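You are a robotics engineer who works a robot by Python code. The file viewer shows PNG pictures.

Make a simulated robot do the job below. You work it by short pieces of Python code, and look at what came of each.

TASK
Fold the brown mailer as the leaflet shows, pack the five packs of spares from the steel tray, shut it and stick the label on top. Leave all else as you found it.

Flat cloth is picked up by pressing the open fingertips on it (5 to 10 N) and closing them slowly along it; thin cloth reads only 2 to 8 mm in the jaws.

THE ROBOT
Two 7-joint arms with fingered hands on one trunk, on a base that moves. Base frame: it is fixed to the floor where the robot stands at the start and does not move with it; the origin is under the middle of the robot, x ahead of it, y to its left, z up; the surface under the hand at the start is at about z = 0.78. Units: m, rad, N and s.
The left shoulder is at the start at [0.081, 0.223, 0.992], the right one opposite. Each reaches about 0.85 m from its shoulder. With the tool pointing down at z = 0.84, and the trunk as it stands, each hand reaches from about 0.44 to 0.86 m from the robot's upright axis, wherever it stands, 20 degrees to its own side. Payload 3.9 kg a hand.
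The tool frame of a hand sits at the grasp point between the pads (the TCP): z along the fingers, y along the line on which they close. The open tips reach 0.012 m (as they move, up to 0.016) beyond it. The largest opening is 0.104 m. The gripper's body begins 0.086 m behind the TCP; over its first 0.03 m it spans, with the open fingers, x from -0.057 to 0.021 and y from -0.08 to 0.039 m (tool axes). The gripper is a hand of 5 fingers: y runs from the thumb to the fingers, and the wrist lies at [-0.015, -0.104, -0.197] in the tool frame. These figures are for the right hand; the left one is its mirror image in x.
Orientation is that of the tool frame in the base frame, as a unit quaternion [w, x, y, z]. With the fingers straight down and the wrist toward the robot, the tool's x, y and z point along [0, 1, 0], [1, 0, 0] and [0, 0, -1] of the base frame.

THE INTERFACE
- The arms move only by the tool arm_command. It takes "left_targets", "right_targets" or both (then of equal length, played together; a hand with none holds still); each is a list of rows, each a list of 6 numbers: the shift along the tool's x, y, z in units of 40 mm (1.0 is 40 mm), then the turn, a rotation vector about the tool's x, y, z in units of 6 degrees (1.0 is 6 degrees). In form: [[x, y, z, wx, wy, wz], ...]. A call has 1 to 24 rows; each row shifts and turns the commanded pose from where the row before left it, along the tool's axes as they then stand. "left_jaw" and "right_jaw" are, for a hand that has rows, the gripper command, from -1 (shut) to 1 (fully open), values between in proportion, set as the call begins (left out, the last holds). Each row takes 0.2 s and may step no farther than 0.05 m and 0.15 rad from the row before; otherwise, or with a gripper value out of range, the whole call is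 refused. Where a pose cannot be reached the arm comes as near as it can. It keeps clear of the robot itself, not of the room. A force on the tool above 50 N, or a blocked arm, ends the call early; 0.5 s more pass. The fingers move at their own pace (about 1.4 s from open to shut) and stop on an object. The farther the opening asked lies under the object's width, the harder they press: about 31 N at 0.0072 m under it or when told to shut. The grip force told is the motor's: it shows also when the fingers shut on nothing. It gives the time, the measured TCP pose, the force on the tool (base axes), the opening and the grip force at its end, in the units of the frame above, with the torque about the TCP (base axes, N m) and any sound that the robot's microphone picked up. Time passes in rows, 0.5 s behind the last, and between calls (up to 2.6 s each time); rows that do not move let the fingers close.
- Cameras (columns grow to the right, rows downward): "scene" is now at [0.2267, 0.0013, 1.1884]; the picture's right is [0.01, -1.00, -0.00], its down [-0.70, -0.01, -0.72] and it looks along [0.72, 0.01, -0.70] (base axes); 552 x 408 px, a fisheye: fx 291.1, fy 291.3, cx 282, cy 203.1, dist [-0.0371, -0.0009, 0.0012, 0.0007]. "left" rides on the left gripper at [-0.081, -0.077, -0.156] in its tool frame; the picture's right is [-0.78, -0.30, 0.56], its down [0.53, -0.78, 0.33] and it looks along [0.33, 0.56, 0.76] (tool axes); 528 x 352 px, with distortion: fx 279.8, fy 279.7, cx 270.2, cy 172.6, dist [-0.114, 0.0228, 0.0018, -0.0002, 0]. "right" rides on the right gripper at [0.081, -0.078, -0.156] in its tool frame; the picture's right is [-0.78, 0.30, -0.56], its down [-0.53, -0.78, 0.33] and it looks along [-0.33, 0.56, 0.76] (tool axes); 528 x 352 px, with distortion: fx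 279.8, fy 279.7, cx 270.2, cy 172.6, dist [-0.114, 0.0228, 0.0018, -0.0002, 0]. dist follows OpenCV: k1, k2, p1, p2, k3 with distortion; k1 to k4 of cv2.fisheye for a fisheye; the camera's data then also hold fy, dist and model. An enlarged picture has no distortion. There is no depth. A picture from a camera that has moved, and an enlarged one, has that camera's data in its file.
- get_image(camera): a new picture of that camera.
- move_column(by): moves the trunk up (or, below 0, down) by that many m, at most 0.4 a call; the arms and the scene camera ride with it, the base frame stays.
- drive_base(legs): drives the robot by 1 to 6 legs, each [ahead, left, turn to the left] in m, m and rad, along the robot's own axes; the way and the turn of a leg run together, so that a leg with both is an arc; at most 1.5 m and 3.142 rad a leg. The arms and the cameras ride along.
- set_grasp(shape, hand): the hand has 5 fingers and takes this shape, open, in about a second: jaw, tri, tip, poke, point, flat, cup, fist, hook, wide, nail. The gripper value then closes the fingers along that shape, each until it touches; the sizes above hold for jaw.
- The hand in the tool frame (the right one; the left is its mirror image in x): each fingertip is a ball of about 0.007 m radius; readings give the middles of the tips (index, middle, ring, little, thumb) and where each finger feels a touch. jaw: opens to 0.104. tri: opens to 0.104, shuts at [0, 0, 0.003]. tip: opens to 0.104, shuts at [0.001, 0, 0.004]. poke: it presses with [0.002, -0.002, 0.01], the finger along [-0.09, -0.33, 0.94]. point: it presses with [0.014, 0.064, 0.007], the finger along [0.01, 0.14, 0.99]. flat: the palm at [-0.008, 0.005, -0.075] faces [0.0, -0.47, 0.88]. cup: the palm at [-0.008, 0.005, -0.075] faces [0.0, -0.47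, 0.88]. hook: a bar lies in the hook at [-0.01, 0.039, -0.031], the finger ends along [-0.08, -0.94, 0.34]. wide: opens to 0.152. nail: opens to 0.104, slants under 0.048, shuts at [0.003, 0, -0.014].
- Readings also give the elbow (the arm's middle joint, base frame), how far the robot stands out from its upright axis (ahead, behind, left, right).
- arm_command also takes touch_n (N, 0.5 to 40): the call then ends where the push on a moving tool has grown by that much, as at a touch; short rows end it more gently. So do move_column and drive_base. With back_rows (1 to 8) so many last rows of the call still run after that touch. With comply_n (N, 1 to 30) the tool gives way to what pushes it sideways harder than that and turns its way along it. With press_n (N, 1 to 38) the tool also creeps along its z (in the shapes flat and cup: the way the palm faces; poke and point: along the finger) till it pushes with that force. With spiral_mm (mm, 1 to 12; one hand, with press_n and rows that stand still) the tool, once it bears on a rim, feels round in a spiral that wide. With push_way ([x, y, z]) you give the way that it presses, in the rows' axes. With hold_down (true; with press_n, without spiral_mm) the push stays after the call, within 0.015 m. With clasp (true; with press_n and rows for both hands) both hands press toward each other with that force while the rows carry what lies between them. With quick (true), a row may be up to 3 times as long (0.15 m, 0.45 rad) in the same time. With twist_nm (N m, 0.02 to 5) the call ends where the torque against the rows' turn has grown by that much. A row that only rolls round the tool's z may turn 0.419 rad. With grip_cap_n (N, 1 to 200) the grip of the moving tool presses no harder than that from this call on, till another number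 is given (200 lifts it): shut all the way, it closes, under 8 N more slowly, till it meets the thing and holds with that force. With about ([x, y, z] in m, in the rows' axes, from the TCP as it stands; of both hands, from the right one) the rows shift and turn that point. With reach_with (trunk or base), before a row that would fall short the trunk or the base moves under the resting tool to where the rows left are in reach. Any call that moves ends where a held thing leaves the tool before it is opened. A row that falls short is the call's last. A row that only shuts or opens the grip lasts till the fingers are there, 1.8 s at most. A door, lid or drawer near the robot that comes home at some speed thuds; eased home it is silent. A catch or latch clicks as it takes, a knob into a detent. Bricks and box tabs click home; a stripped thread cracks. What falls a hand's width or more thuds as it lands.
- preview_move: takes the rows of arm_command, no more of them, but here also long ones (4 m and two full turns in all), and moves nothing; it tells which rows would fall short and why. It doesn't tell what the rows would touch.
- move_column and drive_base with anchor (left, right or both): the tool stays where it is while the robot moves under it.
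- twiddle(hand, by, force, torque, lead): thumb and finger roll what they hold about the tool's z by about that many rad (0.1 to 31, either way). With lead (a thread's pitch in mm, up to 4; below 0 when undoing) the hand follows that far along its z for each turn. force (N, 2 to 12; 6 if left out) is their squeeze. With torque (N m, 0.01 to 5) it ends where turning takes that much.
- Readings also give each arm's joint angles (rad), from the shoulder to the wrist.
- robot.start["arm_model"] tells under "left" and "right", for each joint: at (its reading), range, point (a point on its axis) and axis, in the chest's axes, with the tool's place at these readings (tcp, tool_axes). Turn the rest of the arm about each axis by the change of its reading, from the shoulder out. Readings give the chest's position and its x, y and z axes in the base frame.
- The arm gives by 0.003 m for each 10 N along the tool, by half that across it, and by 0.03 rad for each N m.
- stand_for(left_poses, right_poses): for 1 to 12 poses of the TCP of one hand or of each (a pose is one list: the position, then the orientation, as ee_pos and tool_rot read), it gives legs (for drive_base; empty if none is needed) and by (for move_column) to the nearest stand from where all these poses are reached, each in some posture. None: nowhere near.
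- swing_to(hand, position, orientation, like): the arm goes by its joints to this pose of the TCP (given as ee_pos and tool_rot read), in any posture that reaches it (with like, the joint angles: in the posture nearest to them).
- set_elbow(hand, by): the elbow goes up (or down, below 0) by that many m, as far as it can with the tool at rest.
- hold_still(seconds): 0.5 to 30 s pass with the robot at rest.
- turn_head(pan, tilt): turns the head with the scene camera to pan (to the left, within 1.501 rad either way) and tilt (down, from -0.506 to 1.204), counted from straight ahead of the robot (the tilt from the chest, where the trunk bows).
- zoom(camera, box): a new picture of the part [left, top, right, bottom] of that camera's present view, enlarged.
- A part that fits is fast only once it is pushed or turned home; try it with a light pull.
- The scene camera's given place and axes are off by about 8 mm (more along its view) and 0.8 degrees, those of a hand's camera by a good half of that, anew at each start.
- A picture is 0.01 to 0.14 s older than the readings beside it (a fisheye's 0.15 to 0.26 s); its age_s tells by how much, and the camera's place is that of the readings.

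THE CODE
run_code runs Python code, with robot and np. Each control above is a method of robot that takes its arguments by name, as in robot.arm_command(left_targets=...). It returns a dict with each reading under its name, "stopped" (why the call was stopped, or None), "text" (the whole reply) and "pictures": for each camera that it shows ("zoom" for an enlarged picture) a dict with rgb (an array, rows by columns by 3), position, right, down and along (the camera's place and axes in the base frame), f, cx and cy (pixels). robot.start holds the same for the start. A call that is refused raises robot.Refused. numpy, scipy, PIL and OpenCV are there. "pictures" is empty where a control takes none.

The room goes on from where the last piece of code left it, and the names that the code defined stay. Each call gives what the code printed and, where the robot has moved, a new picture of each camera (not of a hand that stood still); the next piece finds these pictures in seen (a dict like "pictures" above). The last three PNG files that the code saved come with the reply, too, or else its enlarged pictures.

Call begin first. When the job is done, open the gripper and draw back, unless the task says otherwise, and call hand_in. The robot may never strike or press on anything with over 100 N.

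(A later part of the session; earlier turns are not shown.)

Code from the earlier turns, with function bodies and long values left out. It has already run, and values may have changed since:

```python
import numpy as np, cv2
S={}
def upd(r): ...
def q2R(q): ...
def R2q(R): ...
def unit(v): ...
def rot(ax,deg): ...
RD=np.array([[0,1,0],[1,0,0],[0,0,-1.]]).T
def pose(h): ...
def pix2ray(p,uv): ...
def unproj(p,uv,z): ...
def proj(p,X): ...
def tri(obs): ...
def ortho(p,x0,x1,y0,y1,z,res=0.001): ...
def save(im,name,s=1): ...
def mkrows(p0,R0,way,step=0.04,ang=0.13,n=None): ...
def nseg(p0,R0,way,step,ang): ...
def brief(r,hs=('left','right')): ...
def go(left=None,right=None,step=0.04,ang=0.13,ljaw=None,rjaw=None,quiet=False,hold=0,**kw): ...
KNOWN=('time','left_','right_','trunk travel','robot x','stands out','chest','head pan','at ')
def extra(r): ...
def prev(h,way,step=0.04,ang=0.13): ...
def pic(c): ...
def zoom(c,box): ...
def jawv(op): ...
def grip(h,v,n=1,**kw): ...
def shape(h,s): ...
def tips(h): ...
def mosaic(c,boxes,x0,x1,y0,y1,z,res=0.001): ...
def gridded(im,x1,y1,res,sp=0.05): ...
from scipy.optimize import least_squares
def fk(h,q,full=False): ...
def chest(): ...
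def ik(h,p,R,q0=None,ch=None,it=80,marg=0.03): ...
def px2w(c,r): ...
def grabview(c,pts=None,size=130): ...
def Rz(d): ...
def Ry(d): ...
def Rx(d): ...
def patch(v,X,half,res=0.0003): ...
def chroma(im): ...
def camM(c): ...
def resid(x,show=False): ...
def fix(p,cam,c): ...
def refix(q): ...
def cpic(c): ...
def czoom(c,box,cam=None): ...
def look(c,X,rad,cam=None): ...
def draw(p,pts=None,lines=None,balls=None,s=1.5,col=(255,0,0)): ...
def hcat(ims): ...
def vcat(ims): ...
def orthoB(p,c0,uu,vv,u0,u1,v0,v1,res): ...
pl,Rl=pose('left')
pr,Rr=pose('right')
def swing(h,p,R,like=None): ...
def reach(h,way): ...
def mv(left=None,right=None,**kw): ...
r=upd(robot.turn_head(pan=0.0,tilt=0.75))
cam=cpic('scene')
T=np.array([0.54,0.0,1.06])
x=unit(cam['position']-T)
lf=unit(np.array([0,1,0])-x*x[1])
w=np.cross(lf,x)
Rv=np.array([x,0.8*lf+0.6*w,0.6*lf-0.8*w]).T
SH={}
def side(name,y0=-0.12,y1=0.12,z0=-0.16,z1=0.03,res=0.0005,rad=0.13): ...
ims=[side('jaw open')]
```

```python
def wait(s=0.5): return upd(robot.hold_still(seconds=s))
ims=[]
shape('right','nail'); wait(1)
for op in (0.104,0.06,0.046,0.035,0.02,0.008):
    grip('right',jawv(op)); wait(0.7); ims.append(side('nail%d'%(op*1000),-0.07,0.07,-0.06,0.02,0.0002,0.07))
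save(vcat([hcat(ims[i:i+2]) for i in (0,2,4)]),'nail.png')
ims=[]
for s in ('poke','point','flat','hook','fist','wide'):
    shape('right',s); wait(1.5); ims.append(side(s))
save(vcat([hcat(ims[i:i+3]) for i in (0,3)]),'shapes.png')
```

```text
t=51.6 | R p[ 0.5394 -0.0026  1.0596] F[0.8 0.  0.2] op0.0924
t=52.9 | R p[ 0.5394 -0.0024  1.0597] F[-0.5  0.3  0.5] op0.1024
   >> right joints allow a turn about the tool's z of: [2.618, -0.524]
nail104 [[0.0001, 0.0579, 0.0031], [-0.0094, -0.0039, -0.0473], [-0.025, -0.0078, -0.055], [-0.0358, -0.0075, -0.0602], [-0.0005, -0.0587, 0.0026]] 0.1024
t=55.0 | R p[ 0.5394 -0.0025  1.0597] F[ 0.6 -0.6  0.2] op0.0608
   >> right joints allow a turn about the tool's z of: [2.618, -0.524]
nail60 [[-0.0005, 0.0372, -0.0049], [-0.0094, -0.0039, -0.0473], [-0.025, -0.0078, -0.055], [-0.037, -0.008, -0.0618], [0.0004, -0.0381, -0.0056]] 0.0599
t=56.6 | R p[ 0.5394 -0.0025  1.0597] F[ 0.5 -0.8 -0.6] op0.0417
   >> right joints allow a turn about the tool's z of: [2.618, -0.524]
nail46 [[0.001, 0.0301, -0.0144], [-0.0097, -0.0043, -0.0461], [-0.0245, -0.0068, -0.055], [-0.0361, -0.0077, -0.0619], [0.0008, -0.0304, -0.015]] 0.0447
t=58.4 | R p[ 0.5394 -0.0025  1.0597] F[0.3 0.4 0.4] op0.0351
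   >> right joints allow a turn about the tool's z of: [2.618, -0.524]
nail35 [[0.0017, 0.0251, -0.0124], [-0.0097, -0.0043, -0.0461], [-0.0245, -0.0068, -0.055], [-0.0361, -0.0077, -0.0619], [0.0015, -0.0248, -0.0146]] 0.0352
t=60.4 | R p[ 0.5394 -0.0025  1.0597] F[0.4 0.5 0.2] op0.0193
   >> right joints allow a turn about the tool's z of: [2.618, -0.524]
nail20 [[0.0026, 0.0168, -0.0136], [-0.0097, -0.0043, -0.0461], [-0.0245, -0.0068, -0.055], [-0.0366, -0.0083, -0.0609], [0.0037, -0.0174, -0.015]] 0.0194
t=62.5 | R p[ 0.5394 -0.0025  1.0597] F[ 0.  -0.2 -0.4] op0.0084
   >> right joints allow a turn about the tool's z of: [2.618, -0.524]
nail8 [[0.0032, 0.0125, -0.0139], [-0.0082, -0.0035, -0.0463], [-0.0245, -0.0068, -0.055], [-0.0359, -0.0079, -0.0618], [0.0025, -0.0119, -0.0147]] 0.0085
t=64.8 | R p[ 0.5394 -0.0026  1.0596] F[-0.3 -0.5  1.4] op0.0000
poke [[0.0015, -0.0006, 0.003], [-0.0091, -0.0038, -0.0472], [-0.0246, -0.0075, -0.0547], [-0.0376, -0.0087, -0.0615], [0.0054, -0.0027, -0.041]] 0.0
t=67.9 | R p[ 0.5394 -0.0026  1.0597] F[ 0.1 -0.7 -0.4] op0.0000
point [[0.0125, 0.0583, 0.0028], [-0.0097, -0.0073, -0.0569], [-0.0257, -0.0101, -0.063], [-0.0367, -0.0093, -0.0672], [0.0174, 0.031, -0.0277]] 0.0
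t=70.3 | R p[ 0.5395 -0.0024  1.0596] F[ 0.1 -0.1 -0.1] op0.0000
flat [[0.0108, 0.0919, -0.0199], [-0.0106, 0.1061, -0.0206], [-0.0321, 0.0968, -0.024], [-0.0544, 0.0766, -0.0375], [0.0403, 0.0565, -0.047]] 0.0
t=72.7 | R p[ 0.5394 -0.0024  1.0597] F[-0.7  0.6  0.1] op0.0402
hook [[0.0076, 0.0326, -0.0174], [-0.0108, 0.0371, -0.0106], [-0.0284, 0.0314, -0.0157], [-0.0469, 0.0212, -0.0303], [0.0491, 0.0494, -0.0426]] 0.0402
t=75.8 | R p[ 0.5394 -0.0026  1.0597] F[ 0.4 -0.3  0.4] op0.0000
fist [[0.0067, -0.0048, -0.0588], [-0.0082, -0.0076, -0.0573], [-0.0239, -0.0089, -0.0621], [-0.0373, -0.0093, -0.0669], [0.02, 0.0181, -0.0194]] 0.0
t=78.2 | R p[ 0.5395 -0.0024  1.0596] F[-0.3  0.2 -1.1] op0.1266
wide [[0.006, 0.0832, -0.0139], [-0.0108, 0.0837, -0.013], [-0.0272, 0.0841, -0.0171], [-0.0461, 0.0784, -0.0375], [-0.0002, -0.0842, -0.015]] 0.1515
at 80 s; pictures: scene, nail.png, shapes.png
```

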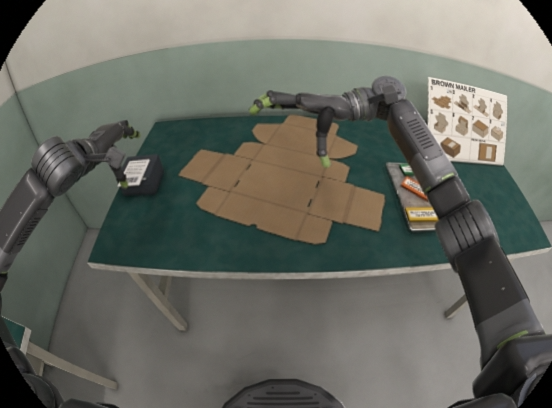

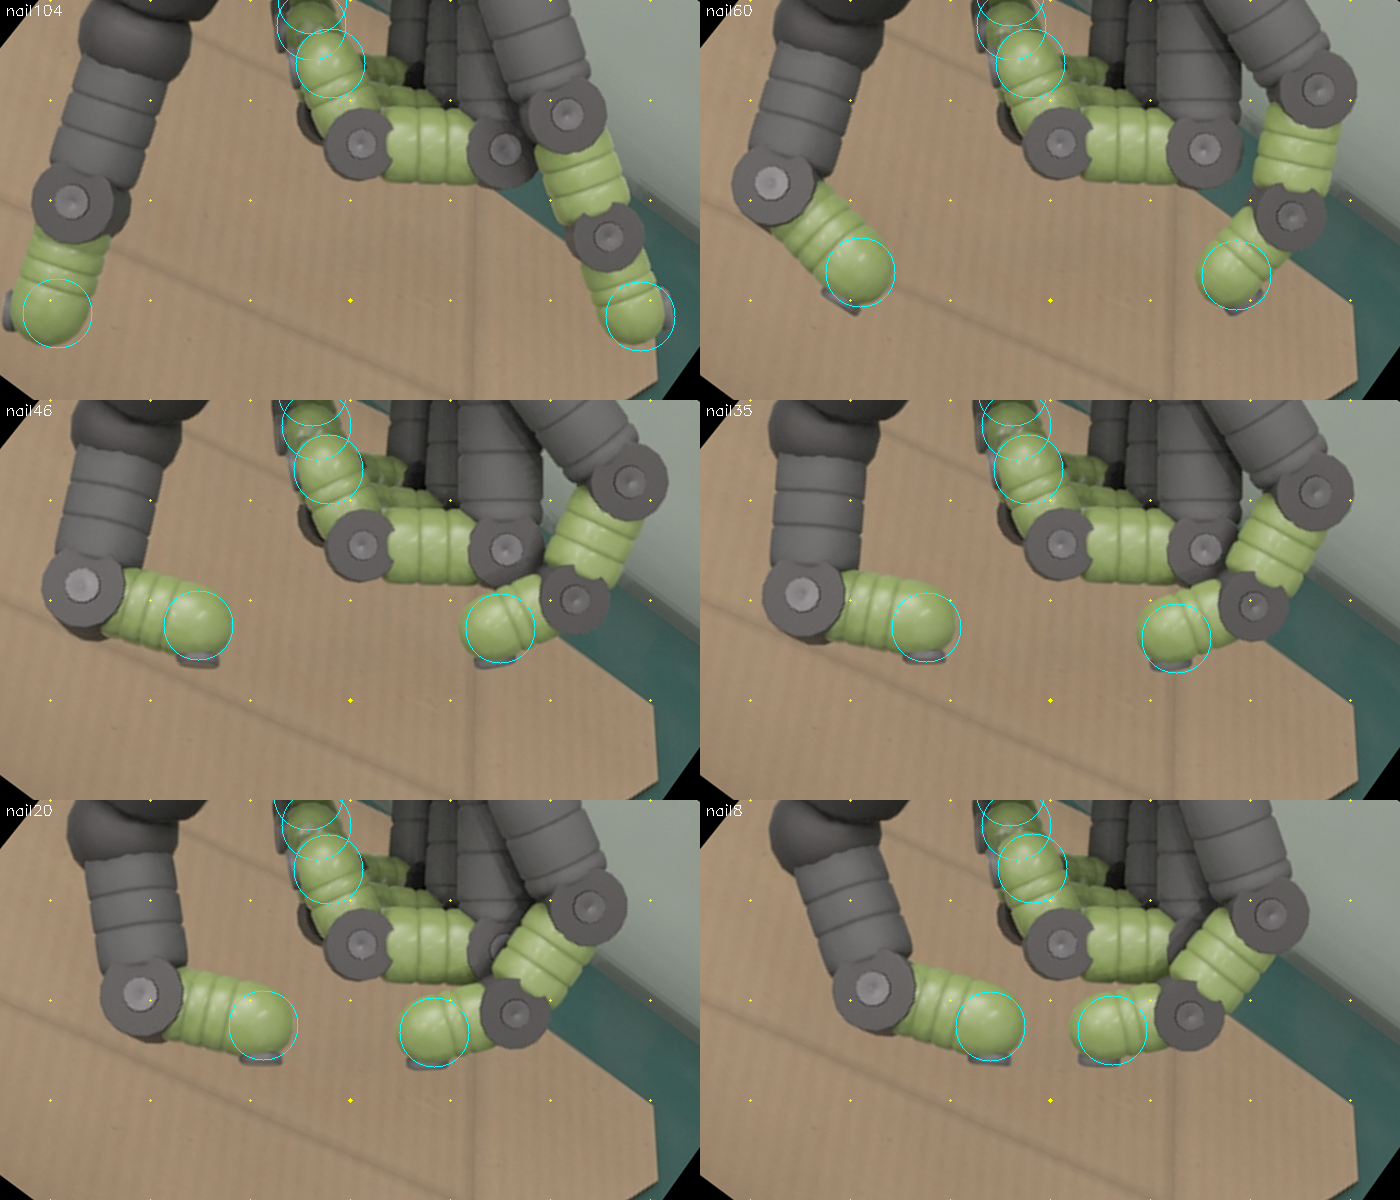

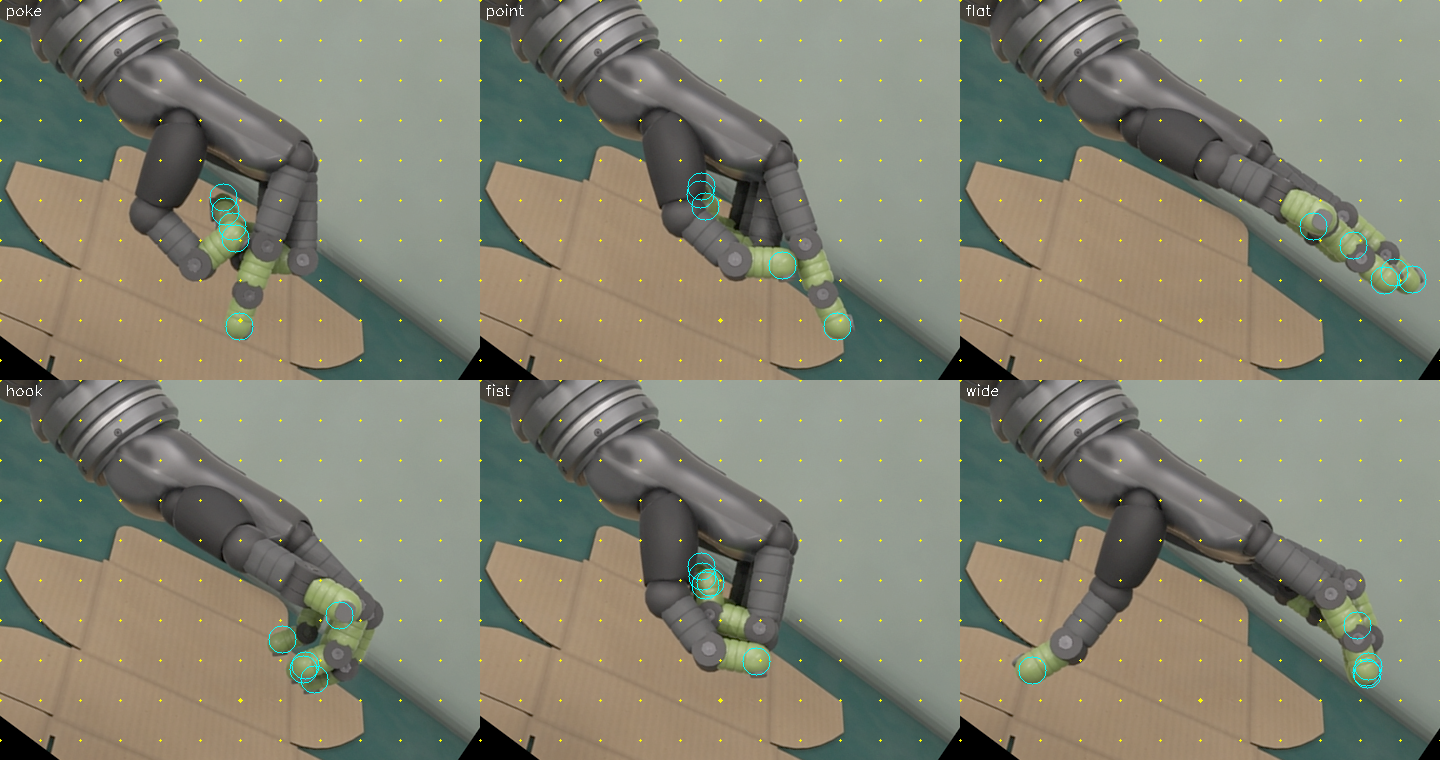

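```python
shape('right','jaw')
mv(right=([0.47,-0.33,1.08],Ry(-20)@RD),left=([0.47,0.33,1.08],Ry(-20)@RD))
upd(robot.turn_head(pan=0.0,tilt=1.2)); wait(0.5)
c=cpic('scene'); save(c['rgb'],'down.png',1.5)
CD=c
upd(robot.turn_head(pan=0.0,tilt=0.8)); wait(0.5)
```

```text
t=80.9 | R p[ 0.5394 -0.0024  1.0596] F[ 0.8 -0.5 -0.5] op0.1013
t=84.7 | L p[0.4692 0.3296 1.081 ] F[ 0.7 -0.3  0.3] op0.1037 | R p[ 0.472  -0.3302  1.0791] F[ 0.3 -0.8 -0.6] op0.0968
   >> left joints allow a turn about the tool's z of: [3.665, -2.094]
   >> right joints allow a turn about the tool's z of: [2.094, -3.665]
at 91 s; pictures: scene, right, left, down.png
```

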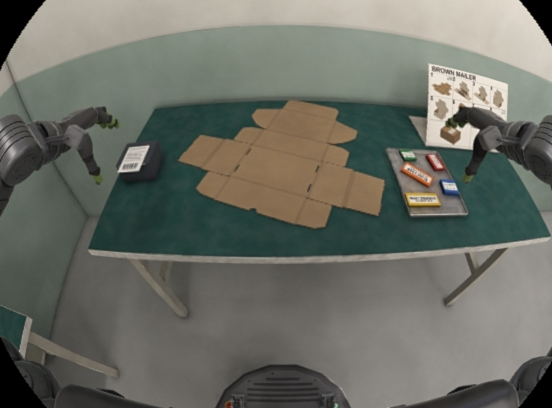

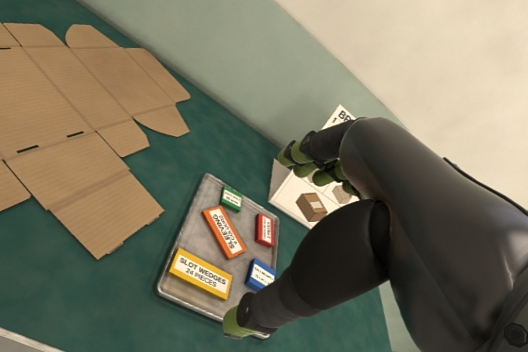

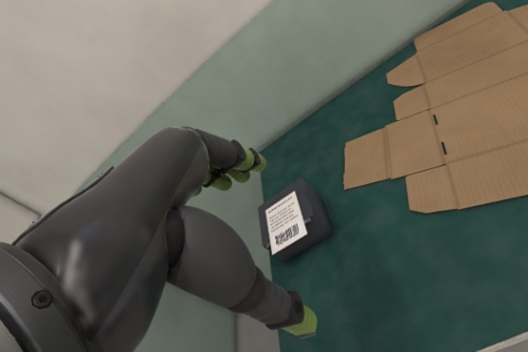

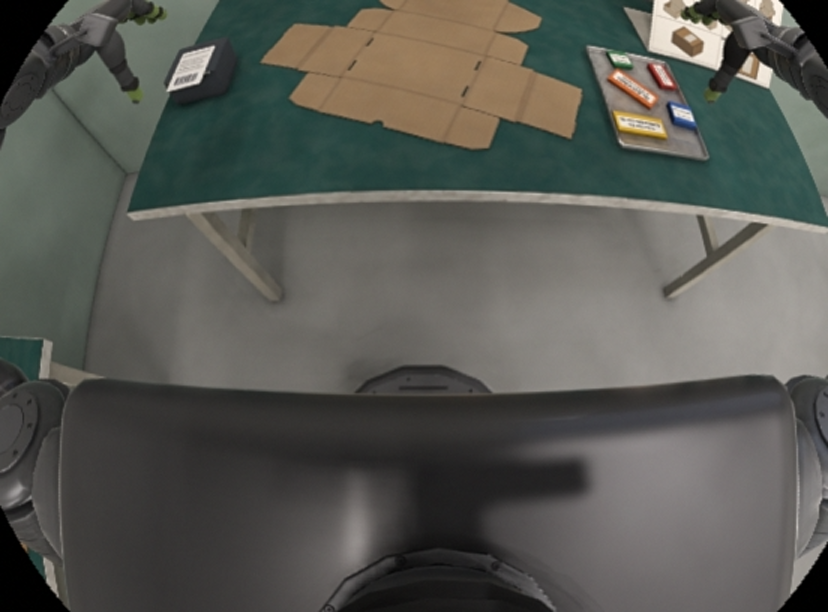

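```python
def cmosaic(c,boxes,x0,x1,y0,y1,z,res=0.001):
    cam=cpic(c); out=None
    for bx in boxes:
        zz=cam if bx is None else czoom(c,bx,cam)
        im,m=orthoB(zz,np.array([0,0,z]),np.array([0,-1.,0]),np.array([1.,0,0]),-y1,-y0,x0,x1,res)
        if out is None: out=im*m[...,None]
        out[m]=im[m]
    return out.astype(np.uint8)
im=cmosaic('scene',[None,(80,90,290,260),(270,90,480,260)],0.35,1.2,-0.8,0.7,0.78,0.001)
MAP0=gridded(im,1.2,0.7,0.001); save(MAP0,'map0.png')
r=upd(robot.drive_base(legs=[[0.13,0,0]],touch_n=10)); brief(r); extra(r); print(S['robot x, y, heading'],S['stands out'])
```

```text
t=101.1 | L p[0.6023 0.3279 1.0803] F[ 0.8  0.4 -0.6] op0.1037 | R p[ 0.6032 -0.3299  1.0783] F[ 0.  -1.4  0.2] op0.0968
[0.1312, 0.0015, 0.002] [0.54, 0.386, 0.615, 0.615]
at 101 s; pictures: scene, right, left, map0.png
```

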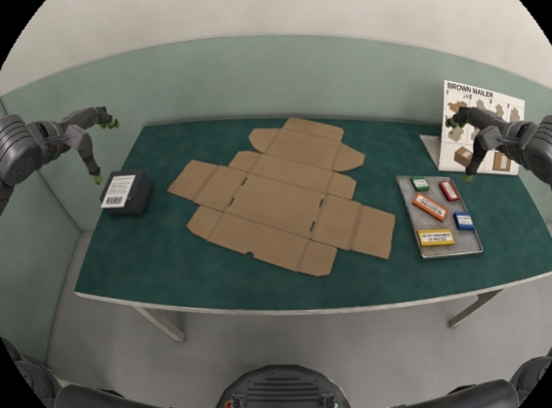

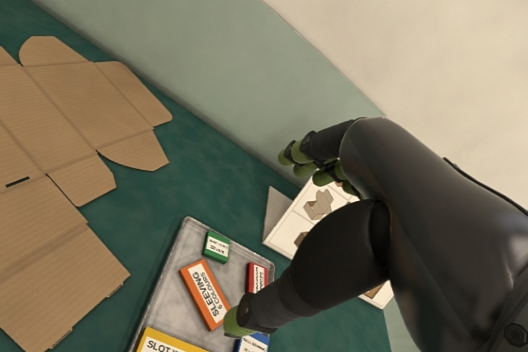

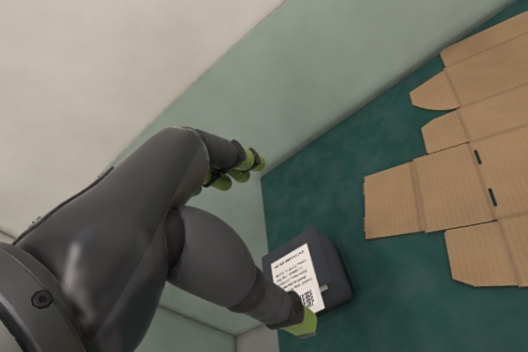

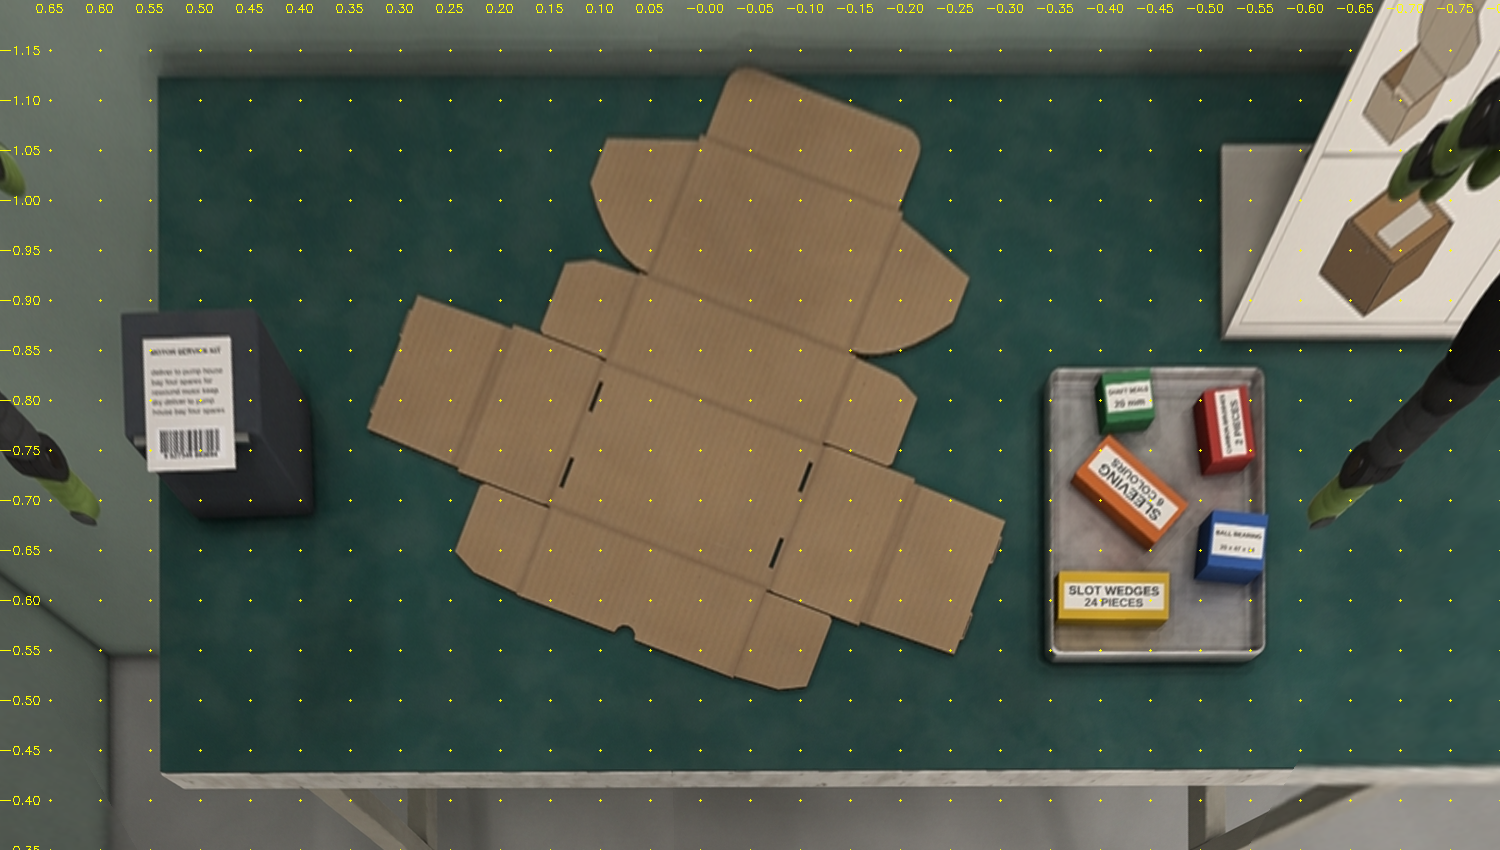

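```python
lib6=r'''
def Rz(d): return rot([0,0,1],d)
def Ry(d): return rot([0,1,0],d)
def Rx(d): return rot([1,0,0],d)
BX=dict(x=0.7225,y=0.0147,hd=-21.03,z=0.7822)
ANG=dict(F=0,B=0,eFL=0,eFR=0,eBL=0,eBR=0,sL=0,sR=0,pL=0,pR=0,iL=0,iR=0,lid=0,dL=0,dR=0,T=0)
def BF(b=None):
    b=b or BX; a=np.radians(b['hd']); v=np.array([np.cos(a),np.sin(a),0]); u=np.array([np.sin(a),-np.cos(a),0])
    return np.array([b['x'],b['y'],b['z']]),np.array([u,v,[0,0,1.]]).T
def W(u,v=None,w=None):
    o,M=BF(); X=np.array(u,float) if v is None else np.array([u,v,w],float); return o+X@M.T
def Bc(X):
    o,M=BF(); return (np.array(X)-o)@M
HZ=-0.0015
PAN={'base':(None,None,None,[(-.118,-.0765),(.118,-.0765),(.118,.0765),(-.118,.0765)]),
 'F':('base',(0,-.0765),(-1,0),[(-.115,-.0765),(-.115,-.1715),(-.010,-.1715),(-.007,-.164),(0,-.161),(.007,-.164),(.010,-.1715),(.115,-.1715),(.115,-.0765)]),
 'B':('base',(0,.0765),(1,0),[(-.115,.0765),(-.115,.172),(.115,.172),(.115,.0765)]),
 'lid':('B',(0,.172),(1,0),[(-.1075,.172),(-.1075,.321),(.1075,.321),(.1075,.172)]),
 'T':('lid',(0,.321),(1,0),[(-.1025,.321),(-.1025,.381),(-.096,.396),(-.081,.402),(.081,.402),(.096,.396),(.1025,.381),(.1025,.321)])}
for n,s in (('L',-1),('R',1)):
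    ax=(0,-s); m=lambda L:[(s*a,b) for a,b in L]
    PAN['eF'+n]=('F',(s*.115,0),ax,m([(.115,-.0795),(.184,-.0795),(.1875,-.083),(.1875,-.153),(.162,-.166),(.115,-.170)]))
    PAN['eB'+n]=('B',(s*.115,0),ax,m([(.115,.0795),(.184,.0795),(.1875,.083),(.1875,.154),(.162,.167),(.115,.170)]))
    PAN['s'+n]=('base',(s*.118,0),ax,m([(.118,-.078),(.2135,-.078),(.2135,.078),(.118,.078)]))
    PAN['p'+n]=('s'+n,(s*.2135,0),ax,m([(.2135,-.074),(.220,-.074),(.220,.074),(.2135,.074)]))
    PAN['i'+n]=('p'+n,(s*.220,0),ax,m([(.220,-.074),(.3135,-.071),(.3135,-.055),(.3165,-.053),(.3165,-.028),(.3135,-.026),(.3135,.026),(.3165,.028),(.3165,.053),(.3135,.055),(.3135,.071),(.220,.074)]))
    PAN['d'+n]=('lid',(s*.1075,0),ax,m([(.1075,.174),(.125,.176),(.15,.189),(.175,.214),(.193,.238),(.193,.285),(.1075,.3145)]))
def PT(n,A=None):
    A={**ANG,**(A or {})}
    par,c,ax,_=PAN[n]
    if par is None: return np.eye(3),np.zeros(3)
    R,t=PT(par,A); Ri=rot([ax[0],ax[1],0],A[n]); c=np.array([c[0],c[1],HZ])
    return R@Ri,R@(c-Ri@c)+t
def PP(n,u,v,w=0,A=None):
    R,t=PT(n,A); return W(R@np.array([u,v,w])+t)
def outline(A=None,names=None,w=0):
    L=[]
    for n in (names or PAN):
        R,t=PT(n,A); P=np.array([(a,b,w) for a,b in PAN[n][3]+PAN[n][3][:1]]); L.append(W(P@R.T+t))
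    if names is None or 'base' in names:
        for su in (-1,1):
            for sv in (-1,1):
                L.append(W(np.array([(su*.1117+a*.0022,sv*.0405+b*.0157,0) for a,b in ((-1,-1),(1,-1),(1,1),(-1,1),(-1,-1))])))
    return L
def show(c='scene',X=None,rad=0.3,name='o.png',A=None,s=1.6,names=None,sv=True,lines=True):
    X=W(0,0.05,0.03) if X is None else X
    z=look(c,X,rad); im=draw(z,lines=outline(A,names) if lines else None,balls=None,s=s)
    if sv: save(im,name)
    return z,im
def tool(pitch=0,yaw=0,roll=0):
    return Rz(BX['hd']+yaw)@Ry(-pitch)@Rx(roll)@RD
'''
open('lib6.py','w').write(lib6); exec(lib6)
z,_=show(rad=0.33)
pl=W(-0.165,0,0.05); pr=W(0.165,0,0.05)
Rl=Rz(-21)@RD; Rr=Rz(0)@RD
print(reach('left',(pl,Rl)),reach('right',(pr,Rr)))
```

```text
True True
at 106 s; pictures: scene, o.png
```

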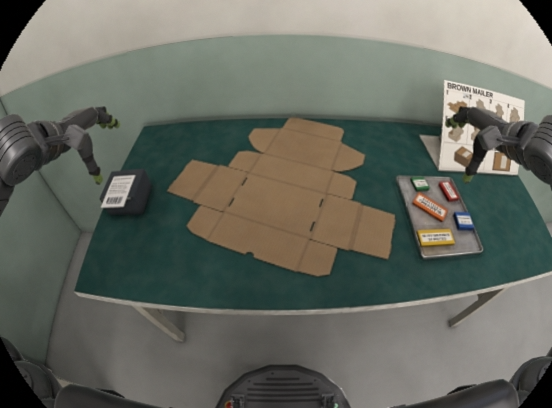

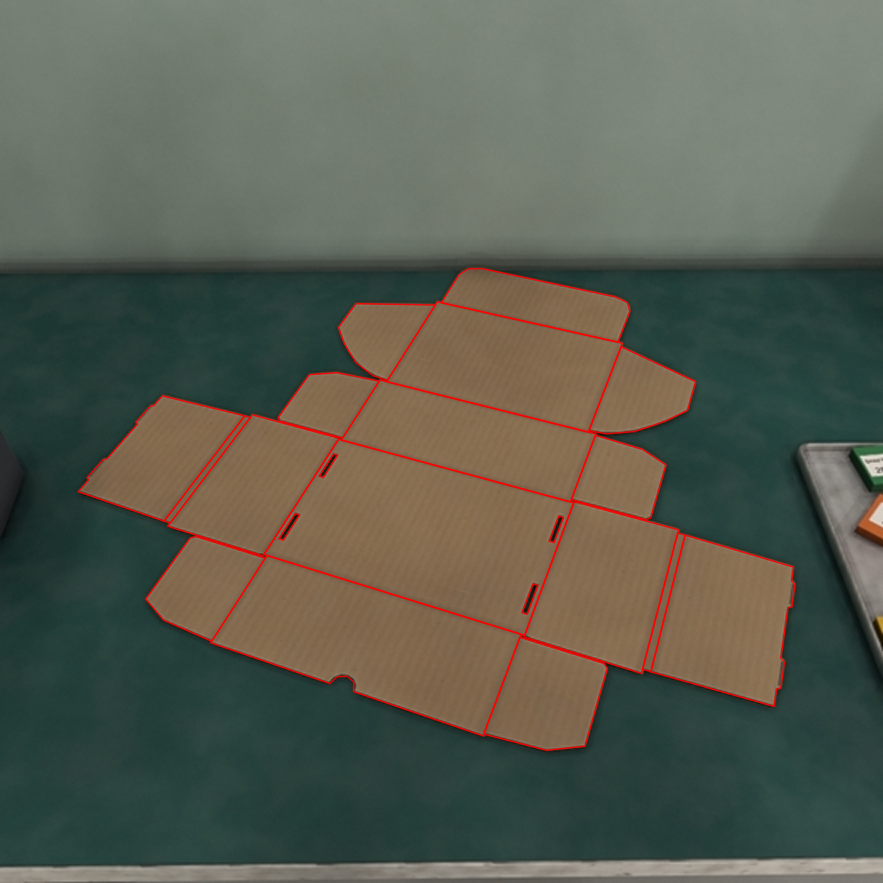

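```python
mv(left=(W(-0.16,0,0.035),tool()),right=(W(0.16,0,0.035),tool()),ljaw=0.6,rjaw=0.6)
for h in ('left','right'):
    p,R=pose(h)
    r=go(**{h:(p-[0,0,0.035],None)},step=0.002,touch_n=2.5)
    print(h,tips(h)[:,2], S[h+'_joint angles'],S[h+'_elbow'])
print(r['text'])
```

```text
t=111.6 | L p[0.7791 0.1651 0.8168] F[ 0.7 -0.4 -0.2] op0.0826 | R p[ 0.6651 -0.1361  0.8181] F[ 0.  -0.5  0.5] op0.0804
   >> left joints allow a turn about the tool's z of: [0.873, -1.745]
   >> right joints allow a turn about the tool's z of: [1.92, -3.316]
t=115.1 | L p[0.7795 0.1648 0.7943] F[-0.7  0.4  1.3] op0.0825 STOP:stopped in row 15 (left hand): the force on the tool changed by as much as was asked; the commanded pose now lies on the row's line, as far along as the tool got
   off left 0.0125 m 0.3 deg
   >> left_touch: [-, [0.0088, 0.0491, 0.0134], -, -, -]
   >> left joints allow a turn about the tool's z of: [0.873, -1.745]
   >> stopped in row 15 (left hand): the force on the tool changed by as much as was asked; the commanded pose now lies on the row's line, as far along as the tool got
left [0.7903 0.7904 0.7936 0.8091 0.7912] [1.065, 0.473, -1.019, 1.157, 0.885, -0.956, 0.208] [0.4154, 0.357, 0.9972]
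t=118.7 | R p[ 0.6648 -0.136   0.7959] F[-0.2 -0.5  2. ] op0.0802 STOP:stopped in row 16 (right hand): the force on the tool changed by as much as was asked; the commanded pose now lies on the row's line, as far along as the tool got
   off right 0.0127 m 0.1 deg
   >> left_touch: [-, [0.0095, 0.0497, 0.0117], -, -, -]
   >> right_touch: [-, [-0.0096, 0.0491, 0.0115], -, -, -]
   >> right joints allow a turn about the tool's z of: [2.269, -3.142]
   >> stopped in row 16 (right hand): the force on the tool changed by as much as was asked; the commanded pose now lies on the row's line, as far along as the tool got
right [0.792  0.7921 0.7956 0.8096 0.7939] [0.918, 0.485, -1.103, 1.702, 0.332, -1.576, 1.335] [0.3879, -0.3621, 0.9628]
time: 118.7
left_ee_pos: [0.7793, 0.1652, 0.7947]
left_tool_rot: [0.0, 0.825, 0.565, 0.0]
left_contact_force: [0.5, 0.9, 1.0]
left_wrist_torque: [-0.05, -0.06, 0.0]
left_opening: 0.083
left_finger_force: 0.0
left_shape: jaw
left_fingertips: [[-0.006, 0.049, 0.004], [0.0114, 0.0486, 0.0044], [0.0267, 0.0489, 0.0007], [0.0429, 0.0497, -0.0148], [-0.0005, -0.0503, 0.0031]]
left_touch: [-, [0.0095, 0.0497, 0.0117], -, -, -]
left_joint angles: [1.065, 0.473, -1.019, 1.155, 0.887, -0.956, 0.208]
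left_elbow: [0.4154, 0.357, 0.9972]
right_ee_pos: [0.6648, -0.136, 0.7959]
right_tool_rot: [0.0, 0.823, 0.567, -0.001]
right_contact_force: [-0.2, -0.5, 2.0]
right_wrist_torque: [-0.08, -0.04, -0.01]
right_opening: 0.0802
right_finger_force: 0.1
right_shape: jaw
right_fingertips: [[0.0061, 0.0493, 0.0038], [-0.011, 0.0472, 0.0038], [-0.0277, 0.0492, 0.0003], [-0.0414, 0.0464, -0.0137], [0.0, -0.0501, 0.0021]]
right_touch: [-, [-0.0096, 0.0491, 0.0115], -, -, -]
right_joint angles: [0.918, 0.485, -1.103, 1.702, 0.332, -1.576, 1.335]
right_elbow: [0.3879, -0.3621, 0.9628]
right joints allow a turn about the tool's z of: [2.269, -3.142]
trunk travel left (down, up): [-0.265, 0.126]
robot x, y, heading: [0.131, 0.0015, 0.002]
stands out: [0.724, 0.386, 0.437, 0.435]
chest position: [0.1191, 0.0003, 1.1495]
chest axes: [[0.9982, -0.0016, -0.0601], [0.0016, 1.0, -0.0003], [0.0601, 0.0002, 0.9982]]
head pan, tilt: [0.0, 0.799]
stopped in row 16 (right hand): the force on the tool changed by as much as was asked; the commanded pose now lies on the row's line, as far along as the tool got
at 119 s; pictures: scene, right, left
```

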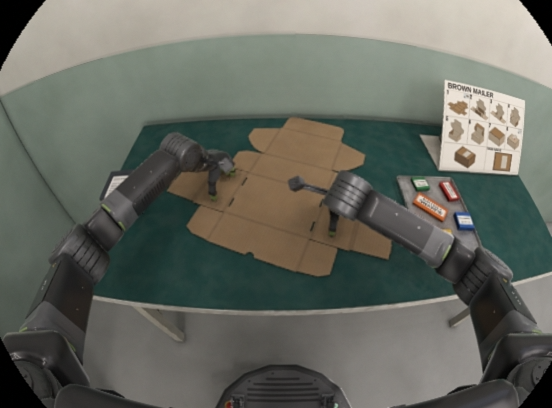

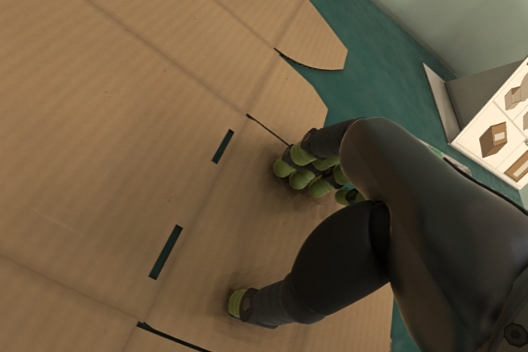

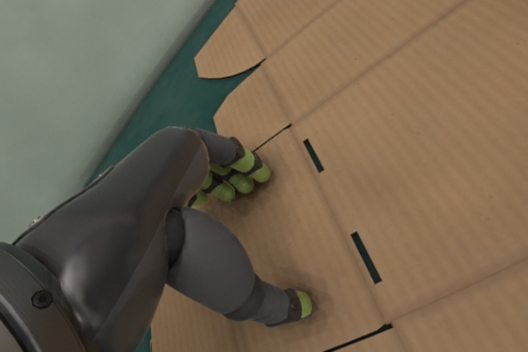

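```python
KNOWN=KNOWN+('left joints allow','right joints allow','stopped in row')
BX['z']=0.783
def slide(dx,dy,dh,dz=0,hs=('left','right'),step=0.008,**kw):
    o=BF()[0]; n=max(2,int(np.ceil(max(np.hypot(dx,dy)/0.03,abs(dh)/5)))); ways={}
    for h in hs:
        p,R=pose(h); w=[(p+[0,0,dz],R)]
        for t in np.linspace(0,1,n+1)[1:]:
            w.append((o+Rz(dh*t)@(p-o)+[dx*t,dy*t,dz],Rz(dh*t)@R))
        ways[h]=w
    r=mv(**ways,step=step,ang=0.05,**kw)
    BX['x']+=dx; BX['y']+=dy; BX['hd']+=dh
    return r
r=slide(-0.035,0.003,5,dz=-0.0012)
z,_=show(rad=0.33)
```

```text
t=121.0 | L p[0.7317 0.1711 0.7939] F[0.2 0.5 1.3] op0.0827 | R p[ 0.6446 -0.1368  0.7938] F[ 0.8 -0.3  2.1] op0.0798
   >> left_touch: [-, [0.0097, 0.0489, 0.0135], -, -, -]
   >> right_touch: [-, [-0.0083, 0.0482, 0.0124], -, -, -]
at 121 s; pictures: scene, right, left, o.png
```

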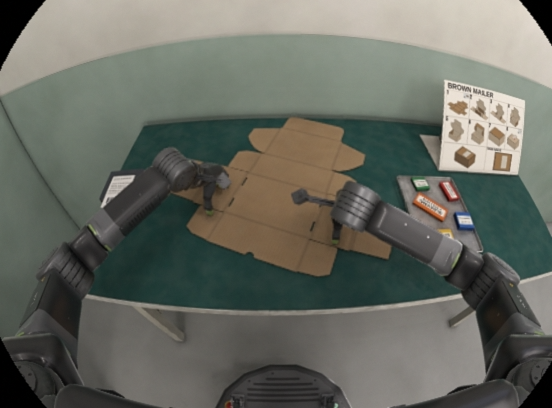

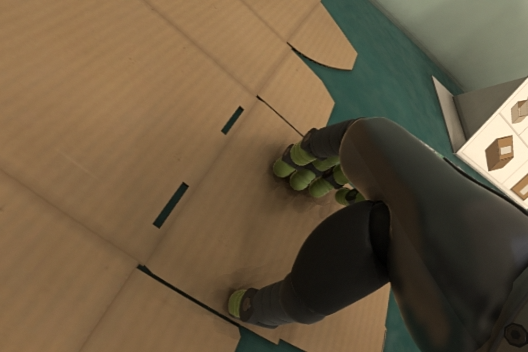

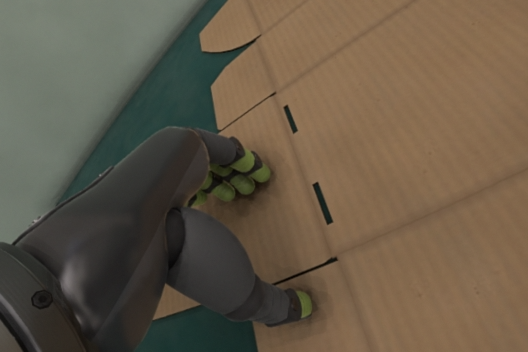

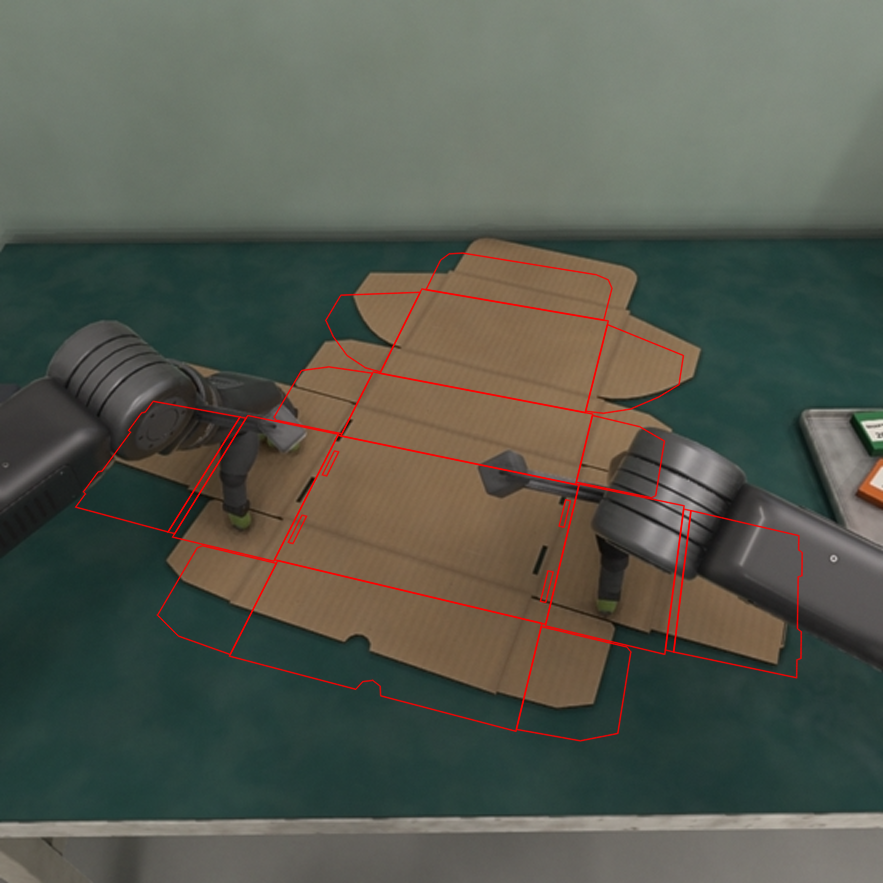

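```python
BX.update(x=0.7225,y=0.0147,hd=-21.03)
lib7=r'''
from scipy.optimize import minimize
def slotfit(cams=('scene',),rng=0.03,verbose=True,slots=((-1,-1),(-1,1),(1,-1),(1,1))):
    P=[];Q=[]
    for c in cams:
        cam=cpic(c); H,Wd=cam['rgb'].shape[:2]
        for su in (-1,1):
            X=W(su*.1117,0,0); uv=proj(cam,X)[0]
            if not (np.isfinite(uv).all() and 0<uv[0]<Wd and 0<uv[1]<H): continue
            z=look(c,X,0.1+rng,cam); o,M=BF(); res=0.0004
            im,m=orthoB(z,X,M[:,0],M[:,1],-rng-0.01,rng+0.01,-0.06-rng,0.06+rng,res)
            f=cv2.GaussianBlur(im.astype(np.float32),(0,0),0.8)[...,0]
            bg=cv2.morphologyEx(f,cv2.MORPH_CLOSE,np.ones((25,25),np.uint8))
            dk=((f<0.6*bg)&m).astype(np.uint8)
            n,lab,st,ce=cv2.connectedComponentsWithStats(dk)
            for i in range(1,n):
                ys,xs=np.nonzero(lab==i)
                if len(xs)<300: continue
                (cx,cy),(a,b),an=cv2.minAreaRect(np.c_[xs,ys].astype(np.float32)); a,b=sorted((a*res,b*res))
                if 0.0022<a<0.0065 and 0.027<b<0.035:
                    u=su*.1117-rng-0.01+cx*res; v=0.06+rng-cy*res; sv=1 if v>0 else -1
                    if (su,sv) in slots: P.append((su*.1117,sv*.0405)); Q.append(W(u,v,0)[:2])
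    if len(set(P))<2: print('slotfit: only',len(P)); return False
    P=np.array(P);Q=np.array(Q)
    def f(x):
        o,M=BF(dict(x=x[0],y=x[1],hd=x[2],z=0)); return (o[:2]+P@M[:2,:2].T-Q).ravel()
    s=least_squares(f,[BX['x'],BX['y'],BX['hd']]); old=dict(BX)
    BX.update(x=float(s.x[0]),y=float(s.x[1]),hd=float(s.x[2]))
    if verbose: print('slotfit n=%d  x=%.4f y=%.4f hd=%.2f  (d %.4f %.4f %.2f) res %.4f'%(len(P),*s.x,BX['x']-old['x'],BX['y']-old['y'],BX['hd']-old['hd'],np.abs(s.fun).max()))
    return True
'''
open('lib7.py','w').write(lib7); exec(lib7)
slotfit(('scene','left','right'))
r=upd(robot.arm_command(left_targets=[[0]*6]*8,right_targets=[[0]*6]*8,press_n=7)); brief(r); extra(r)
r=slide(-0.025,0.002,4)
slotfit(('scene','left','right'))
z,_=show(rad=0.33)
```

```text
slotfit n=8  x=0.7161 y=0.0136 hd=-22.81  (d -0.0064 -0.0011 -1.78) res 0.0344
t=123.0 | L p[0.7328 0.1718 0.7943] F[-2.3  2.   8.3] op0.0821 | R p[ 0.6422 -0.1373  0.7933] F[-1.  -0.2  7.1] op0.0805
   >> left_touch: [-, [0.0091, 0.0487, 0.0119], -, -, [-0.0027, -0.0542, 0.0101]]
   >> right_touch: [-, [-0.0092, 0.0495, 0.0121], -, -, -]
t=124.8 | L p[0.6951 0.175  0.795 ] F[-0.8  0.7  5.9] op0.0820 | R p[ 0.6291 -0.14    0.7963] F[1.8 0.  7.8] op0.0752
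   off right 0.0032 m 1.3 deg
   >> left_touch: [-, [0.0091, 0.0477, 0.012], -, -, -]
   >> right_touch: [-, [-0.0111, 0.0462, 0.012], -, -, [0.0059, -0.0416, 0.0116]]
slotfit n=7  x=0.7214 y=0.0145 hd=-21.27  (d 0.0303 -0.0010 -2.46) res 0.0013
at 125 s; pictures: scene, right, left, o.png
```

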